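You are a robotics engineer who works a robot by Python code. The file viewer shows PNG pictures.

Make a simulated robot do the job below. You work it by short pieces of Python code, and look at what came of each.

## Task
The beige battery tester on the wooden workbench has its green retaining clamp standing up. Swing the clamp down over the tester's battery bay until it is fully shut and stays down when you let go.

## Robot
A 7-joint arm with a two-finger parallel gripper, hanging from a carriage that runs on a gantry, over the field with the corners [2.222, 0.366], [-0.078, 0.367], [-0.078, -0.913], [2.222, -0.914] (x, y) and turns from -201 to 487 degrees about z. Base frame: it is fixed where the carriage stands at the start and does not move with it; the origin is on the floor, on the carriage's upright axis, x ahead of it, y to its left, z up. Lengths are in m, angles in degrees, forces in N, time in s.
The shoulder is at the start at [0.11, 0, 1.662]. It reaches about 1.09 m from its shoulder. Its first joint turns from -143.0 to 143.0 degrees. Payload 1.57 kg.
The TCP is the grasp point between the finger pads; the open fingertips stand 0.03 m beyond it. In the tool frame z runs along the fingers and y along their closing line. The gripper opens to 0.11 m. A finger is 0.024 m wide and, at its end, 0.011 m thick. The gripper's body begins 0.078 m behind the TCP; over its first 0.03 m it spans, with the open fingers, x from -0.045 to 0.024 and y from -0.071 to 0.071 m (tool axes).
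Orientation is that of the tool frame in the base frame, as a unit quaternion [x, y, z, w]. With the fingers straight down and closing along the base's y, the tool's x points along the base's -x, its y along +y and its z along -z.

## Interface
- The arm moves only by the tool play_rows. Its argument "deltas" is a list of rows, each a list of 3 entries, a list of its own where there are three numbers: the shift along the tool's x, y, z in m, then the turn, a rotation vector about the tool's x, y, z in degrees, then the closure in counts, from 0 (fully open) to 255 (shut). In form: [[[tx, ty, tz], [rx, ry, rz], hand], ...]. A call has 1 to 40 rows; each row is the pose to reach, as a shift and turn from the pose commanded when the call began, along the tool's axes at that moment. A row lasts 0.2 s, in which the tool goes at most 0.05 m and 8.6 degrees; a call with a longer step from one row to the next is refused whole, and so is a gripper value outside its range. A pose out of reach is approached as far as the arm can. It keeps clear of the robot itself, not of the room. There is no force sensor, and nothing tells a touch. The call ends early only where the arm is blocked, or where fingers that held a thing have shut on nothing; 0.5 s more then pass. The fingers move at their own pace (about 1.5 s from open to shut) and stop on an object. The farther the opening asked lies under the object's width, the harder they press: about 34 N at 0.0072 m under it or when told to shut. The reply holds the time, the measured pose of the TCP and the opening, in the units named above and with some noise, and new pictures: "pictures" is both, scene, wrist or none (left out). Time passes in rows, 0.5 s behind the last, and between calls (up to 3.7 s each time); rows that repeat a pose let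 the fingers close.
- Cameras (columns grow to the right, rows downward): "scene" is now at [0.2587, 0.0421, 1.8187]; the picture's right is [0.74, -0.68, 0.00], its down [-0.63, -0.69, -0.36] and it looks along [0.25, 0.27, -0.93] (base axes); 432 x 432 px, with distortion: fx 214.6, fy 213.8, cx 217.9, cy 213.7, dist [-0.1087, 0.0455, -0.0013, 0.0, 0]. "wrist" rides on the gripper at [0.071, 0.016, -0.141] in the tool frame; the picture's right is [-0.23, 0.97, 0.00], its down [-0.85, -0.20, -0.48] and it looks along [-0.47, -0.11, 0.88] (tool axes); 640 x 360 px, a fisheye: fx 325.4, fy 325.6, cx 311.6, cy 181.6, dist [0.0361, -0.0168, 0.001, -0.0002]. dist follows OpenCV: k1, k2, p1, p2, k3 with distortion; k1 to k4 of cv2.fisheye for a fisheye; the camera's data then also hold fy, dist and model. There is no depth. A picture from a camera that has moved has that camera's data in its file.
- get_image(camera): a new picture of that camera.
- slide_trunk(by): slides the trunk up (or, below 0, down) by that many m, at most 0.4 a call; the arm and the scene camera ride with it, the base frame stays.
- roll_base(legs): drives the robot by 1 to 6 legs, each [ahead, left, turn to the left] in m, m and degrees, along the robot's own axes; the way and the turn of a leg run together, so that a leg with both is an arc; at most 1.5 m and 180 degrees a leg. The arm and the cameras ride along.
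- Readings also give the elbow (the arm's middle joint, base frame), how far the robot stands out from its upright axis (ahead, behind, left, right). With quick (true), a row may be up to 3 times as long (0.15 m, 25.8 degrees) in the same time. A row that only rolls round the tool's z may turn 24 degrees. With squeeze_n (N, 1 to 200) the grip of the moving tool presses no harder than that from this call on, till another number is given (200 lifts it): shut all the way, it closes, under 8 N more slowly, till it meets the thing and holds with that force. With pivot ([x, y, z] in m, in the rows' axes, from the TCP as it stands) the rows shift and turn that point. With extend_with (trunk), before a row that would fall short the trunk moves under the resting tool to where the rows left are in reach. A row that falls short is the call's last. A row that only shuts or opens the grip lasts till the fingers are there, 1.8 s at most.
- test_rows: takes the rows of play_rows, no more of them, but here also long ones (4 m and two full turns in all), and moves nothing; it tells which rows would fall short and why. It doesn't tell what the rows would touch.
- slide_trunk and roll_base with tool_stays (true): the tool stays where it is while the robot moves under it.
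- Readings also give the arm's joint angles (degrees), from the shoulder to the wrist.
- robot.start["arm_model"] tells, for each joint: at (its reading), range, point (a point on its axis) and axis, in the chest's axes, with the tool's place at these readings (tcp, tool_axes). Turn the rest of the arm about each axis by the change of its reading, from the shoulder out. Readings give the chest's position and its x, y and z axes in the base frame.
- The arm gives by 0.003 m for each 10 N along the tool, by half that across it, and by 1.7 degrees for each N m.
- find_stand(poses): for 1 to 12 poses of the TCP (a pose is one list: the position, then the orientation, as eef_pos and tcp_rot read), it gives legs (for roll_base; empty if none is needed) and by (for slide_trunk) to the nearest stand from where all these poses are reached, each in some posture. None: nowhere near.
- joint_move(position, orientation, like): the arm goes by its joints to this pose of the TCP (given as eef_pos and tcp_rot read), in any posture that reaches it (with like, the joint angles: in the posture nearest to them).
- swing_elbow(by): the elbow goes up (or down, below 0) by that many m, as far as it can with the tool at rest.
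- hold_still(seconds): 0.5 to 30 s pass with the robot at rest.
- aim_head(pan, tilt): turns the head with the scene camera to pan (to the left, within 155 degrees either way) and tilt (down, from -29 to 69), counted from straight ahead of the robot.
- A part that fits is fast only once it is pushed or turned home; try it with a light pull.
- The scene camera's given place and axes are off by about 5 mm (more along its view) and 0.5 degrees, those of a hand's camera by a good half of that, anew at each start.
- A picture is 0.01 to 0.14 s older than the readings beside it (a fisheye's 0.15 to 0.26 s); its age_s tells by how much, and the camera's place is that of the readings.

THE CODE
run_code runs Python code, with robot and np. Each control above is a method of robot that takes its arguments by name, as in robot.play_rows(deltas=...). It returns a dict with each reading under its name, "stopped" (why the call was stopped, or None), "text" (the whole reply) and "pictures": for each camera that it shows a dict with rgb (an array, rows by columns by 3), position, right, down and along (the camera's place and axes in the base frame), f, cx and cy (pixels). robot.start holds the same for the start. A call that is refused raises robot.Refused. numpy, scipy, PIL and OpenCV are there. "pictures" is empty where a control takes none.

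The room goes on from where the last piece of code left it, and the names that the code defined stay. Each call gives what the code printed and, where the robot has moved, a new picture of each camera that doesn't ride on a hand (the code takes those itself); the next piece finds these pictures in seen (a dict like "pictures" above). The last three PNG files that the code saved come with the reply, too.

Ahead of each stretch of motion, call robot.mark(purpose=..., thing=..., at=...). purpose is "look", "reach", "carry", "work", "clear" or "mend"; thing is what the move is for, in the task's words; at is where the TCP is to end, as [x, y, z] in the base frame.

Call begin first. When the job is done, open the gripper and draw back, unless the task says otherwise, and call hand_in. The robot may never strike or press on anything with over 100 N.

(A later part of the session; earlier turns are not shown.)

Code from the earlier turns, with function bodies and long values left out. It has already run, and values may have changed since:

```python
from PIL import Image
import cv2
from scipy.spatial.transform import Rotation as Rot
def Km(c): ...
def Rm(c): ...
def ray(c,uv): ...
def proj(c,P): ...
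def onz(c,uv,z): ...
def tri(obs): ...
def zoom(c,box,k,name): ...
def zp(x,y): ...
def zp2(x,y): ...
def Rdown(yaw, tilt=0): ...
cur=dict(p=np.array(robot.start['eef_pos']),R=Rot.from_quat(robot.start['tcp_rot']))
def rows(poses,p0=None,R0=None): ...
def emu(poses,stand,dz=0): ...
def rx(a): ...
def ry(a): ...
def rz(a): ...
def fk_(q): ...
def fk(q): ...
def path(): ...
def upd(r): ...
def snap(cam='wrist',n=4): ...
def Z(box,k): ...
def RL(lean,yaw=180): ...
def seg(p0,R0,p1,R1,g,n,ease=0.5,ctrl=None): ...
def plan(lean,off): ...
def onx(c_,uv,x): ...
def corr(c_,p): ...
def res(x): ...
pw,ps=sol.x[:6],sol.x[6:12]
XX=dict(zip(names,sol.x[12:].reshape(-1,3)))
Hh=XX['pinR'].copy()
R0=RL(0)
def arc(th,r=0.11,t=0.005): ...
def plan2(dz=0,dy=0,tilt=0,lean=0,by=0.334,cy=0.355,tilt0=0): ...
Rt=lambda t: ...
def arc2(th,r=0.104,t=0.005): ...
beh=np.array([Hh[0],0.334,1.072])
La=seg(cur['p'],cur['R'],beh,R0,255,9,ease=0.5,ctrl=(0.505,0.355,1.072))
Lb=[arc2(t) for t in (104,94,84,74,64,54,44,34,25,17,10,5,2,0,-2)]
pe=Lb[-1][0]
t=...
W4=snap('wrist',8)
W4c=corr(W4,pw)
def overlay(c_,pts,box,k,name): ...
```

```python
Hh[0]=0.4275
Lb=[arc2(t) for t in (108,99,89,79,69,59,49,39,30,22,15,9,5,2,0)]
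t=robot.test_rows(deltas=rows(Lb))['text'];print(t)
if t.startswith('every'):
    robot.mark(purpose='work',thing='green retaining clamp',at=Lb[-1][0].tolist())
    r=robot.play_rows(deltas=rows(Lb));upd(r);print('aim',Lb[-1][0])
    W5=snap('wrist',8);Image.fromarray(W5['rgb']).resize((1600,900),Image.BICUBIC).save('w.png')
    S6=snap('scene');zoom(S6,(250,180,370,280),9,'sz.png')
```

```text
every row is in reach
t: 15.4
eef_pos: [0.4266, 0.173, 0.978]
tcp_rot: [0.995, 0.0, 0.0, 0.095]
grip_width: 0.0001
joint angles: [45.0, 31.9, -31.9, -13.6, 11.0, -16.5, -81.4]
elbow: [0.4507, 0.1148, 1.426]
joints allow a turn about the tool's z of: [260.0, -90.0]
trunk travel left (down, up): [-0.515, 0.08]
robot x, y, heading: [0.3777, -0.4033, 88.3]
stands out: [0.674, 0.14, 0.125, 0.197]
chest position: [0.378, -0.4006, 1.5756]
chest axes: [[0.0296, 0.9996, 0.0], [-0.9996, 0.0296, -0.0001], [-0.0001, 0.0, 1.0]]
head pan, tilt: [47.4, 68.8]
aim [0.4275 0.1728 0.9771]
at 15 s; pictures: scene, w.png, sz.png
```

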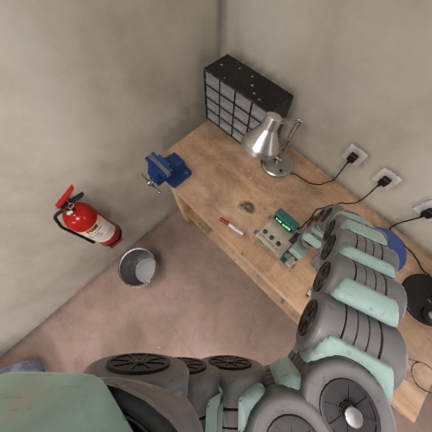

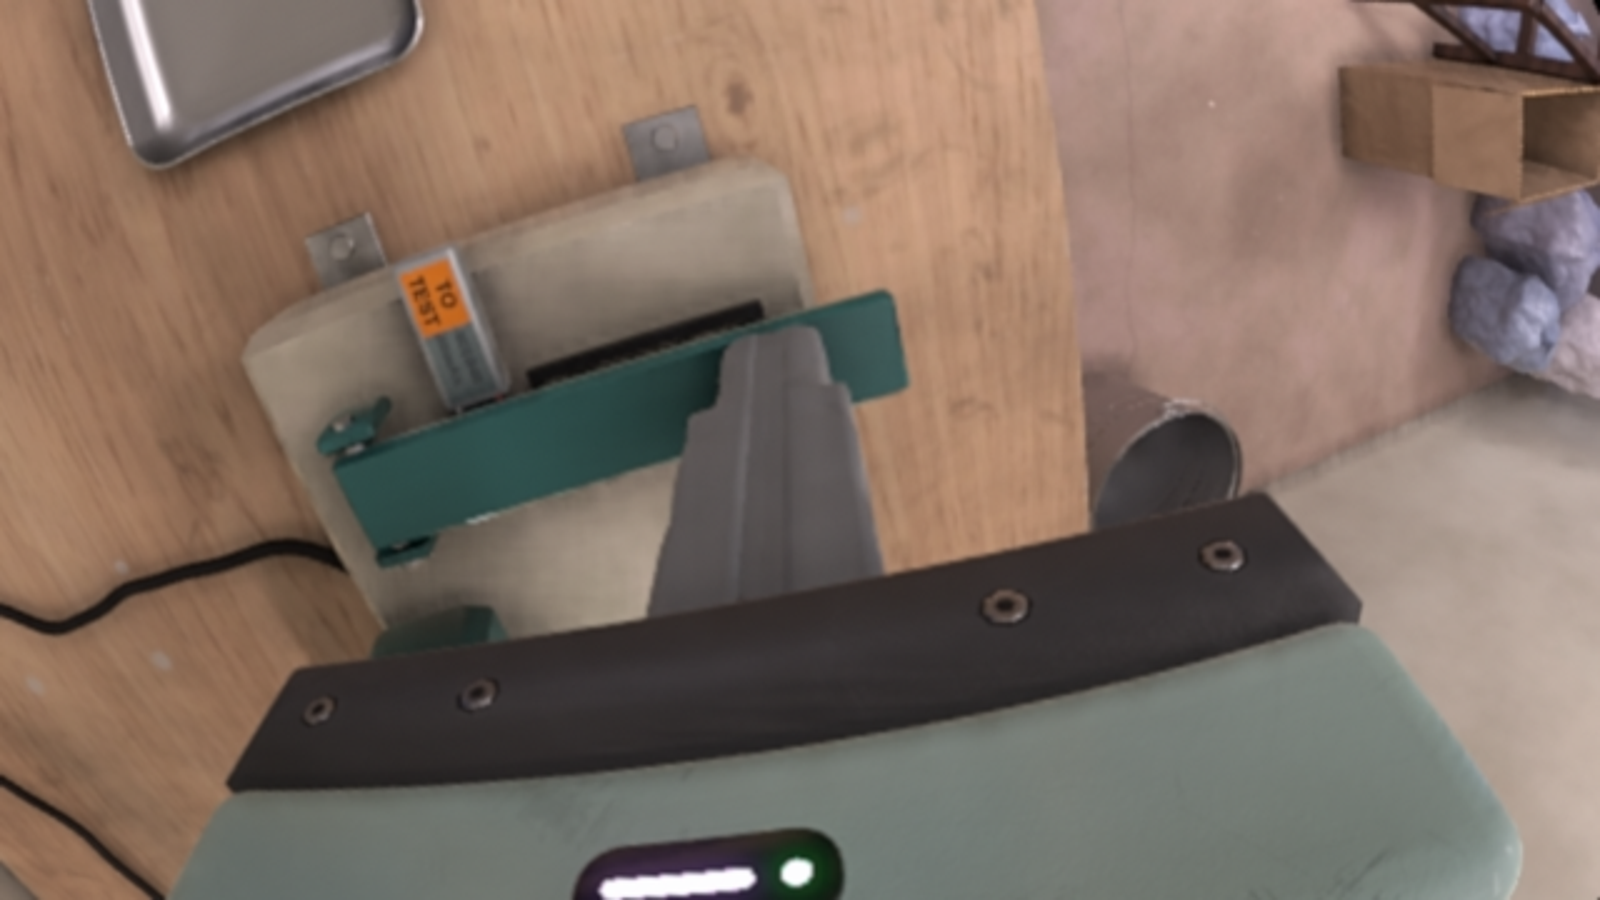

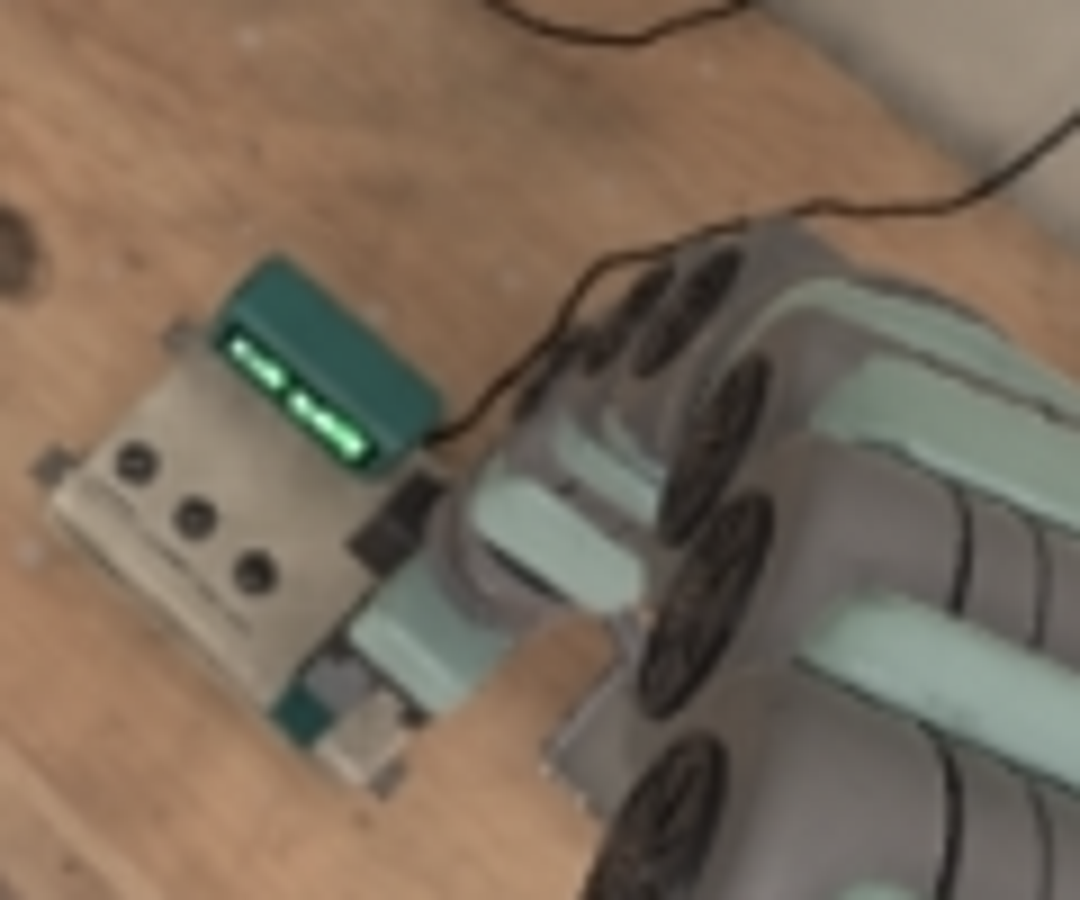

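```python
def plate(th,L=0.135):
    a_=np.radians(th);n=np.array([0,np.sin(a_),np.cos(a_)]);u=np.array([0,-np.cos(a_),np.sin(a_)])
    return [Hh+[sx,0,0]+r_*u+0.005*n for sx in (-.013,.013) for r_ in np.linspace(0,L,8)]
overlay(corr(W5,pw),plate(0)+list(XX.values()),(110,80,380,240),5,'wz.png')
p5=cur['p'].copy();dn=cur['R'].inv().apply([0,0,-1])
robot.mark(purpose='work',thing='green retaining clamp',at=(Lb[-1][0]+[0,0,-.005]).tolist())
r=robot.play_rows(deltas=[[(dn*s_).tolist(),[0,0,0],255] for s_ in (0.0025,0.005)]);upd(r)
W6=snap('wrist',8)
overlay(corr(W6,pw),plate(0)+list(XX.values()),(110,80,380,240),5,'wz2.png')
print(W6['position']-W5['position'])
```

```text
t: 16.0
eef_pos: [0.4268, 0.1747, 0.9761]
tcp_rot: [0.995, 0.0, 0.0, 0.095]
grip_width: 0.0001
joint angles: [44.7, 31.8, -31.6, -13.6, 10.5, -16.4, -81.3]
elbow: [0.4509, 0.112, 1.4254]
joints allow a turn about the tool's z of: [260.0, -90.0]
trunk travel left (down, up): [-0.515, 0.08]
robot x, y, heading: [0.3777, -0.4033, 88.3]
stands out: [0.674, 0.14, 0.125, 0.196]
chest position: [0.3779, -0.4004, 1.5757]
chest axes: [[0.0295, 0.9996, 0.0004], [-0.9996, 0.0295, 0.0], [-0.0001, -0.0004, 1.0]]
head pan, tilt: [47.4, 68.8]
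[ 0.0002 -0.0005 -0.002 ]
at 16 s; pictures: scene, wz.png, wz2.png
```

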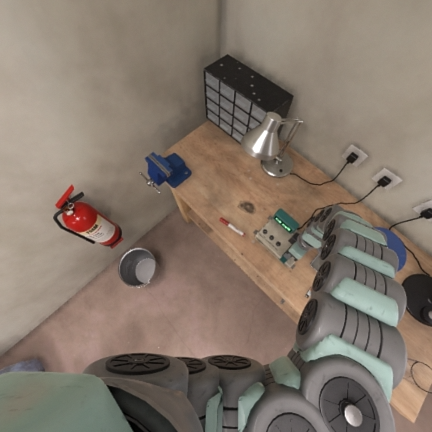

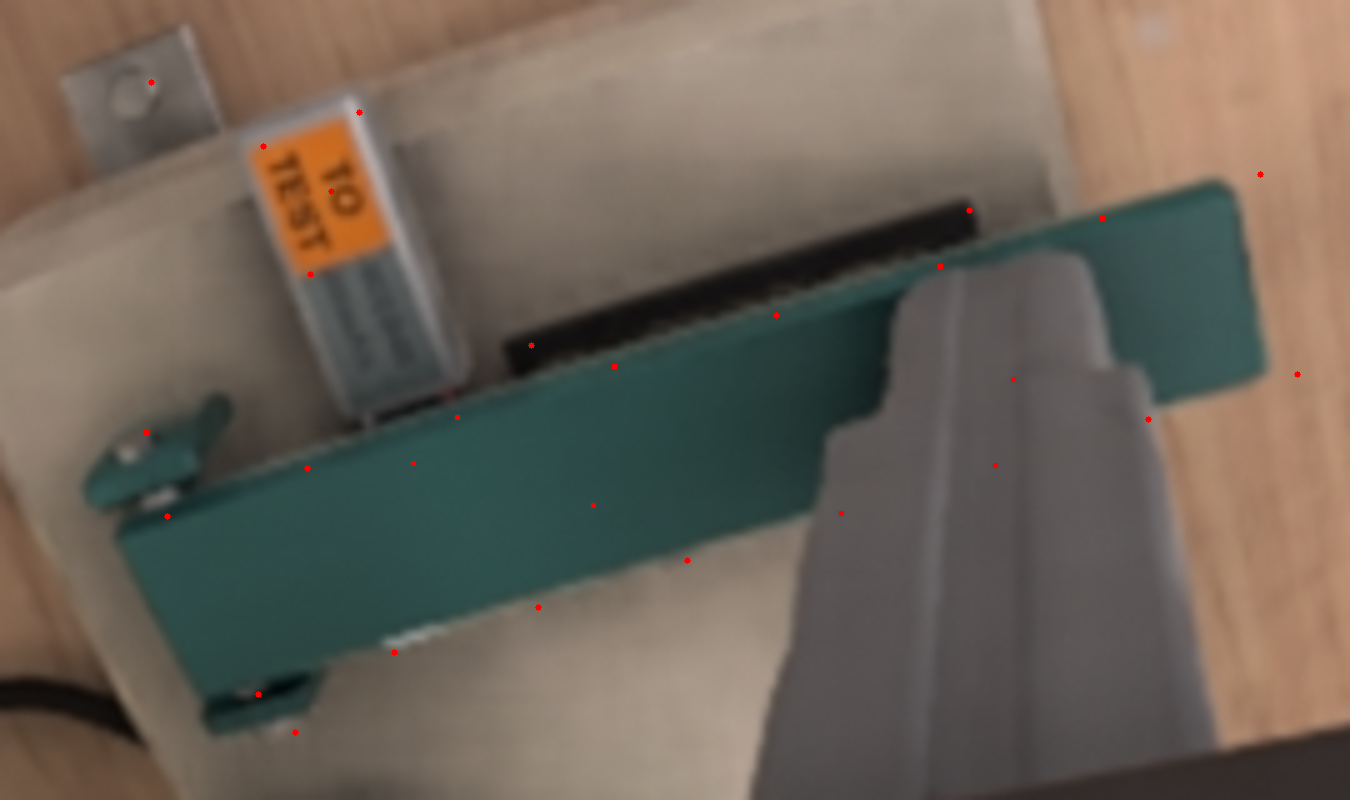

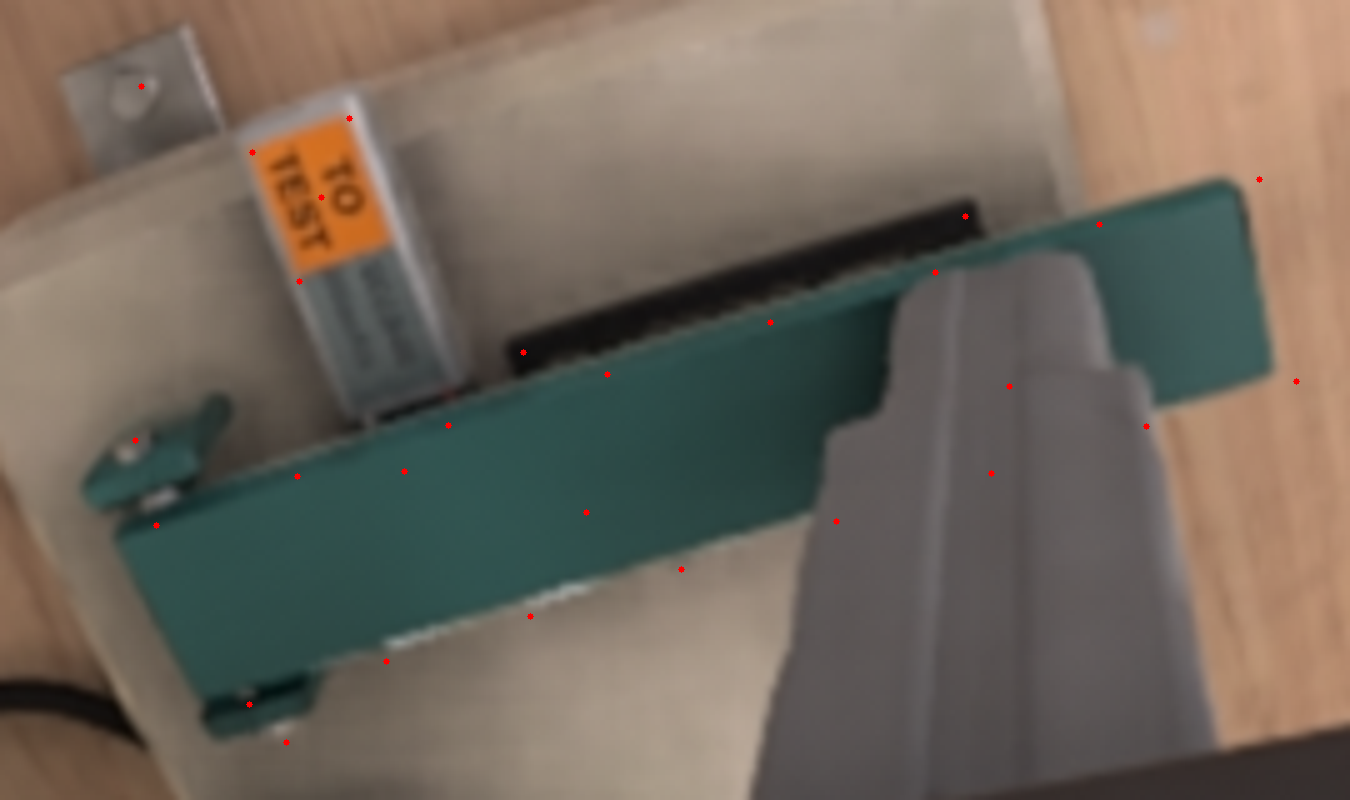

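```python
pc=Lb[-1][0]+[0,0,-.005];Rc=Lb[-1][1]
end=pc+[0.03,0.06,0.125]
Lc=seg(pc,Rc,end,Rc,0,7,ease=0.5,ctrl=pc+[0,0.02,0.06])
Lc=[(p,R,g) for (p,R,_),g in zip(Lc,(255,200,150,100,50,0,0))]
t=robot.test_rows(deltas=rows(Lc,pc,Rc))['text'];print(t)
if t.startswith('every'):
    robot.mark(purpose='clear',thing='green retaining clamp',at=end.tolist())
    r=robot.play_rows(deltas=rows(Lc,pc,Rc));upd(r)
    W7=snap('wrist',8);Image.fromarray(W7['rgb']).resize((1600,900),Image.BICUBIC).save('w.png')
    overlay(corr(W7,pw),plate(0,.132)+list(XX.values()),(220,80,420,220),6,'wz.png')
    S7=snap('scene');overlay(corr(S7,ps),plate(0,.132),(250,200,330,280),12,'sz.png')
```

```text
every row is in reach
t: 17.9
eef_pos: [0.4586, 0.2345, 1.0984]
tcp_rot: [0.996, 0.001, -0.001, 0.094]
grip_width: 0.1096
joint angles: [50.7, 35.5, -33.7, -9.3, 18.7, -23.7, -85.1]
elbow: [0.4759, 0.1157, 1.5047]
joints allow a turn about the tool's z of: [260.0, -90.0]
trunk travel left (down, up): [-0.515, 0.08]
robot x, y, heading: [0.3777, -0.4033, 88.3]
stands out: [0.733, 0.14, 0.125, 0.219]
chest position: [0.3779, -0.4006, 1.5755]
chest axes: [[0.0295, 0.9996, 0.0], [-0.9996, 0.0295, 0.0], [0.0, 0.0, 1.0]]
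head pan, tilt: [47.4, 68.8]
at 18 s; pictures: scene, w.png, wz.png, sz.png
```

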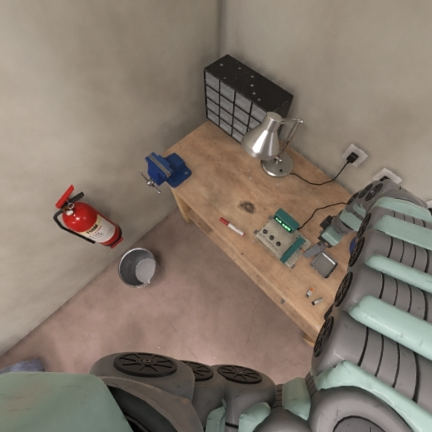

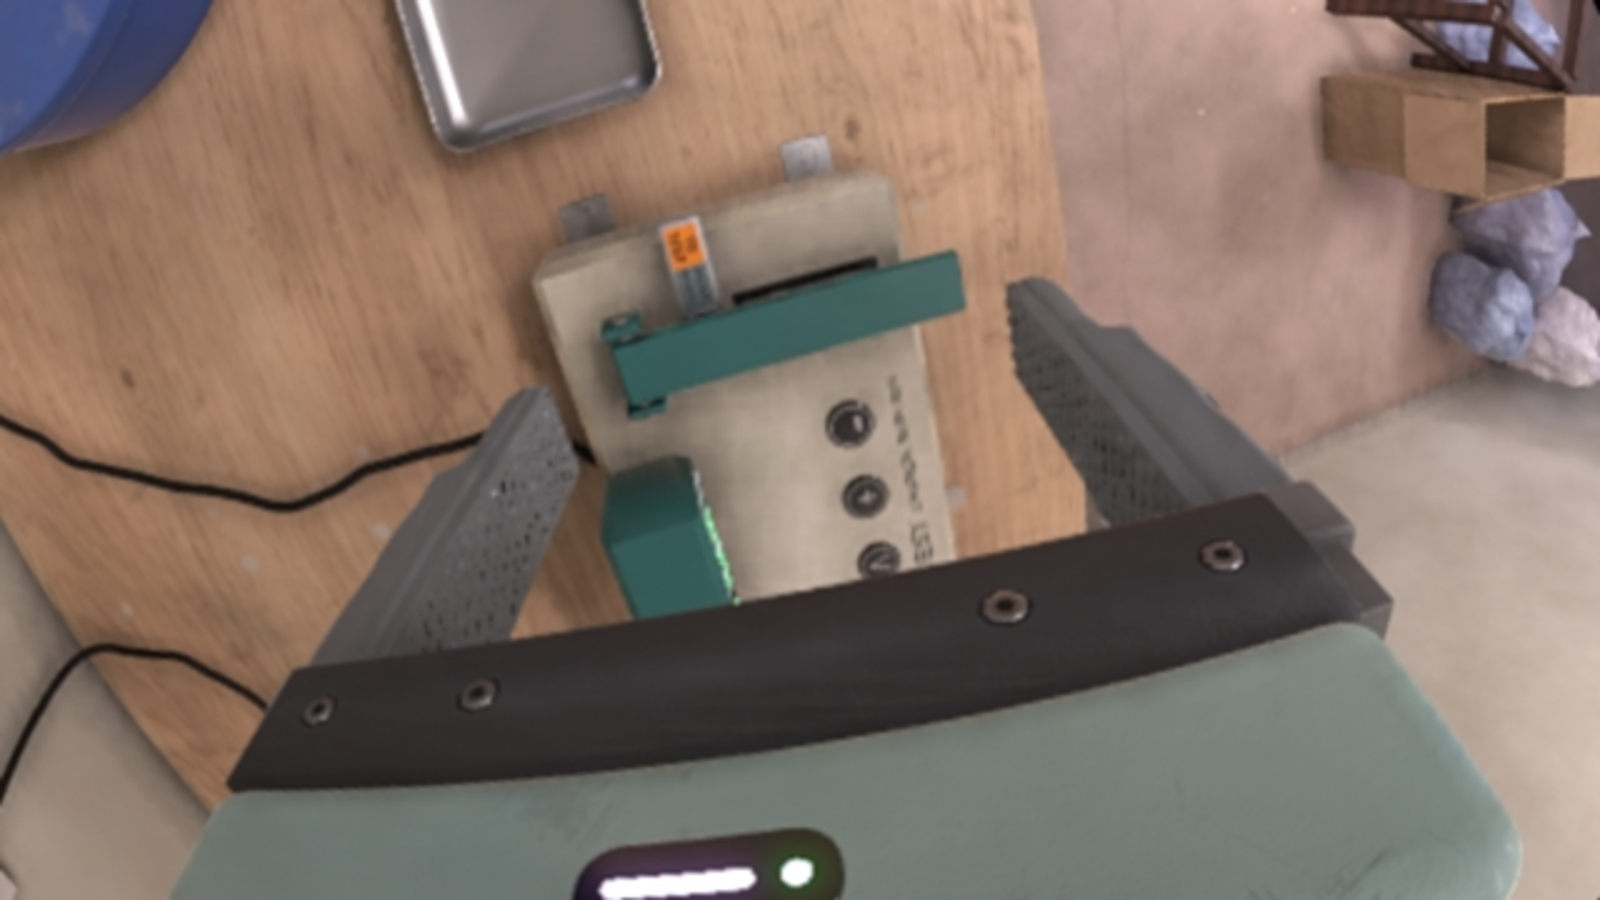

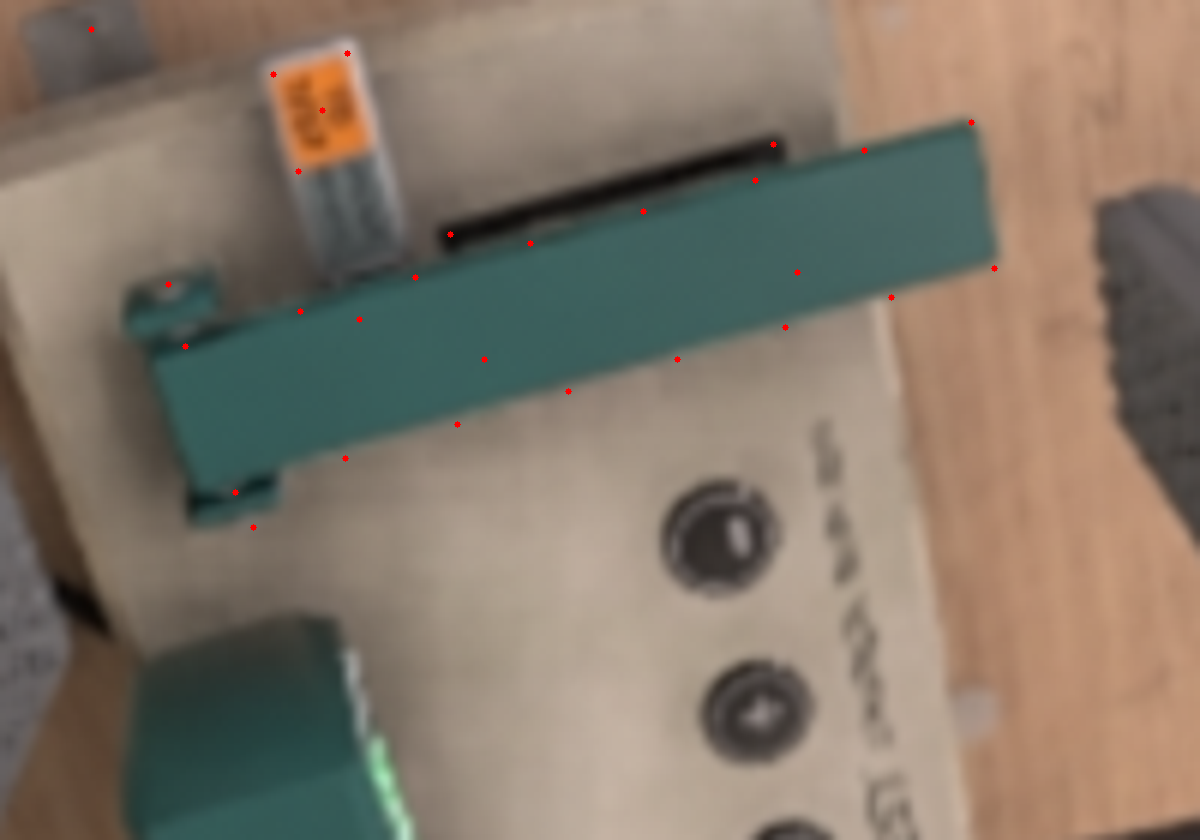

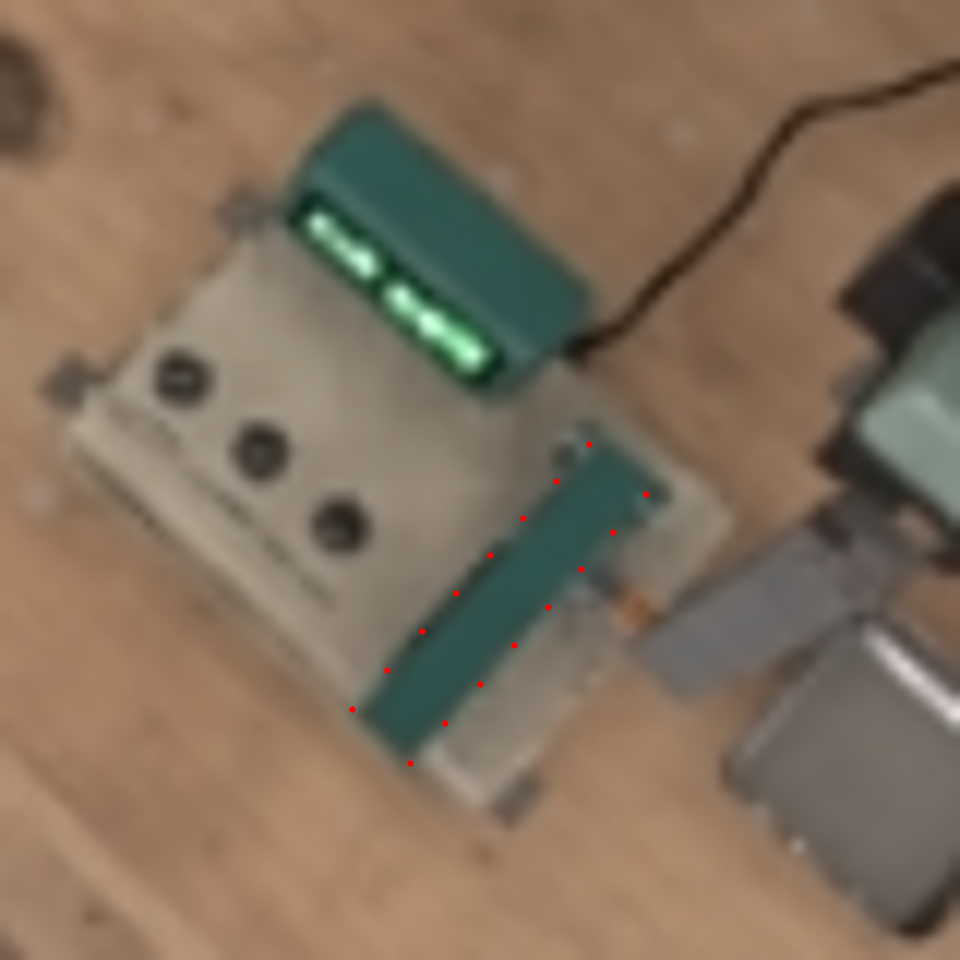

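```python
W8=snap('wrist',8)
g=lambda c_:cv2.cvtColor(c_['rgb'][90:140,345:400],cv2.COLOR_RGB2GRAY).astype(np.float32)
print(np.abs(g(W8)-g(W7)).max())
z6=Z((110,80),5);z7=Z((220,80),6);z8=Z((250,200),12)
print(tri([(corr(W7,pw),z7(986,192)),(corr(S7,ps),z8(385,738))]),plate(0,.132)[7])
overlay(corr(W8,pw),plate(0,.132),(220,80,420,220),5,'wz.png')
```

```text
9.0
(array([0.4286, 0.139 , 0.9469]), [array([-0.,  0.]), array([-0., -0.])]) [0.4145 0.139  0.9455]
at 18 s; pictures: wz.png
```

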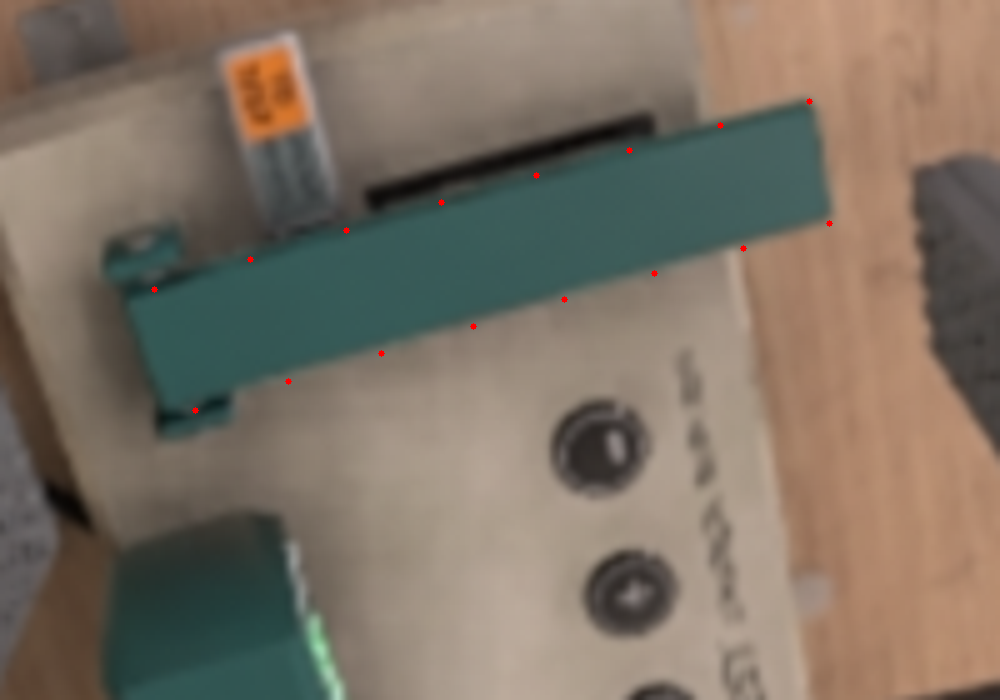

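Request:
hand_in()

```text
Handed in.
```

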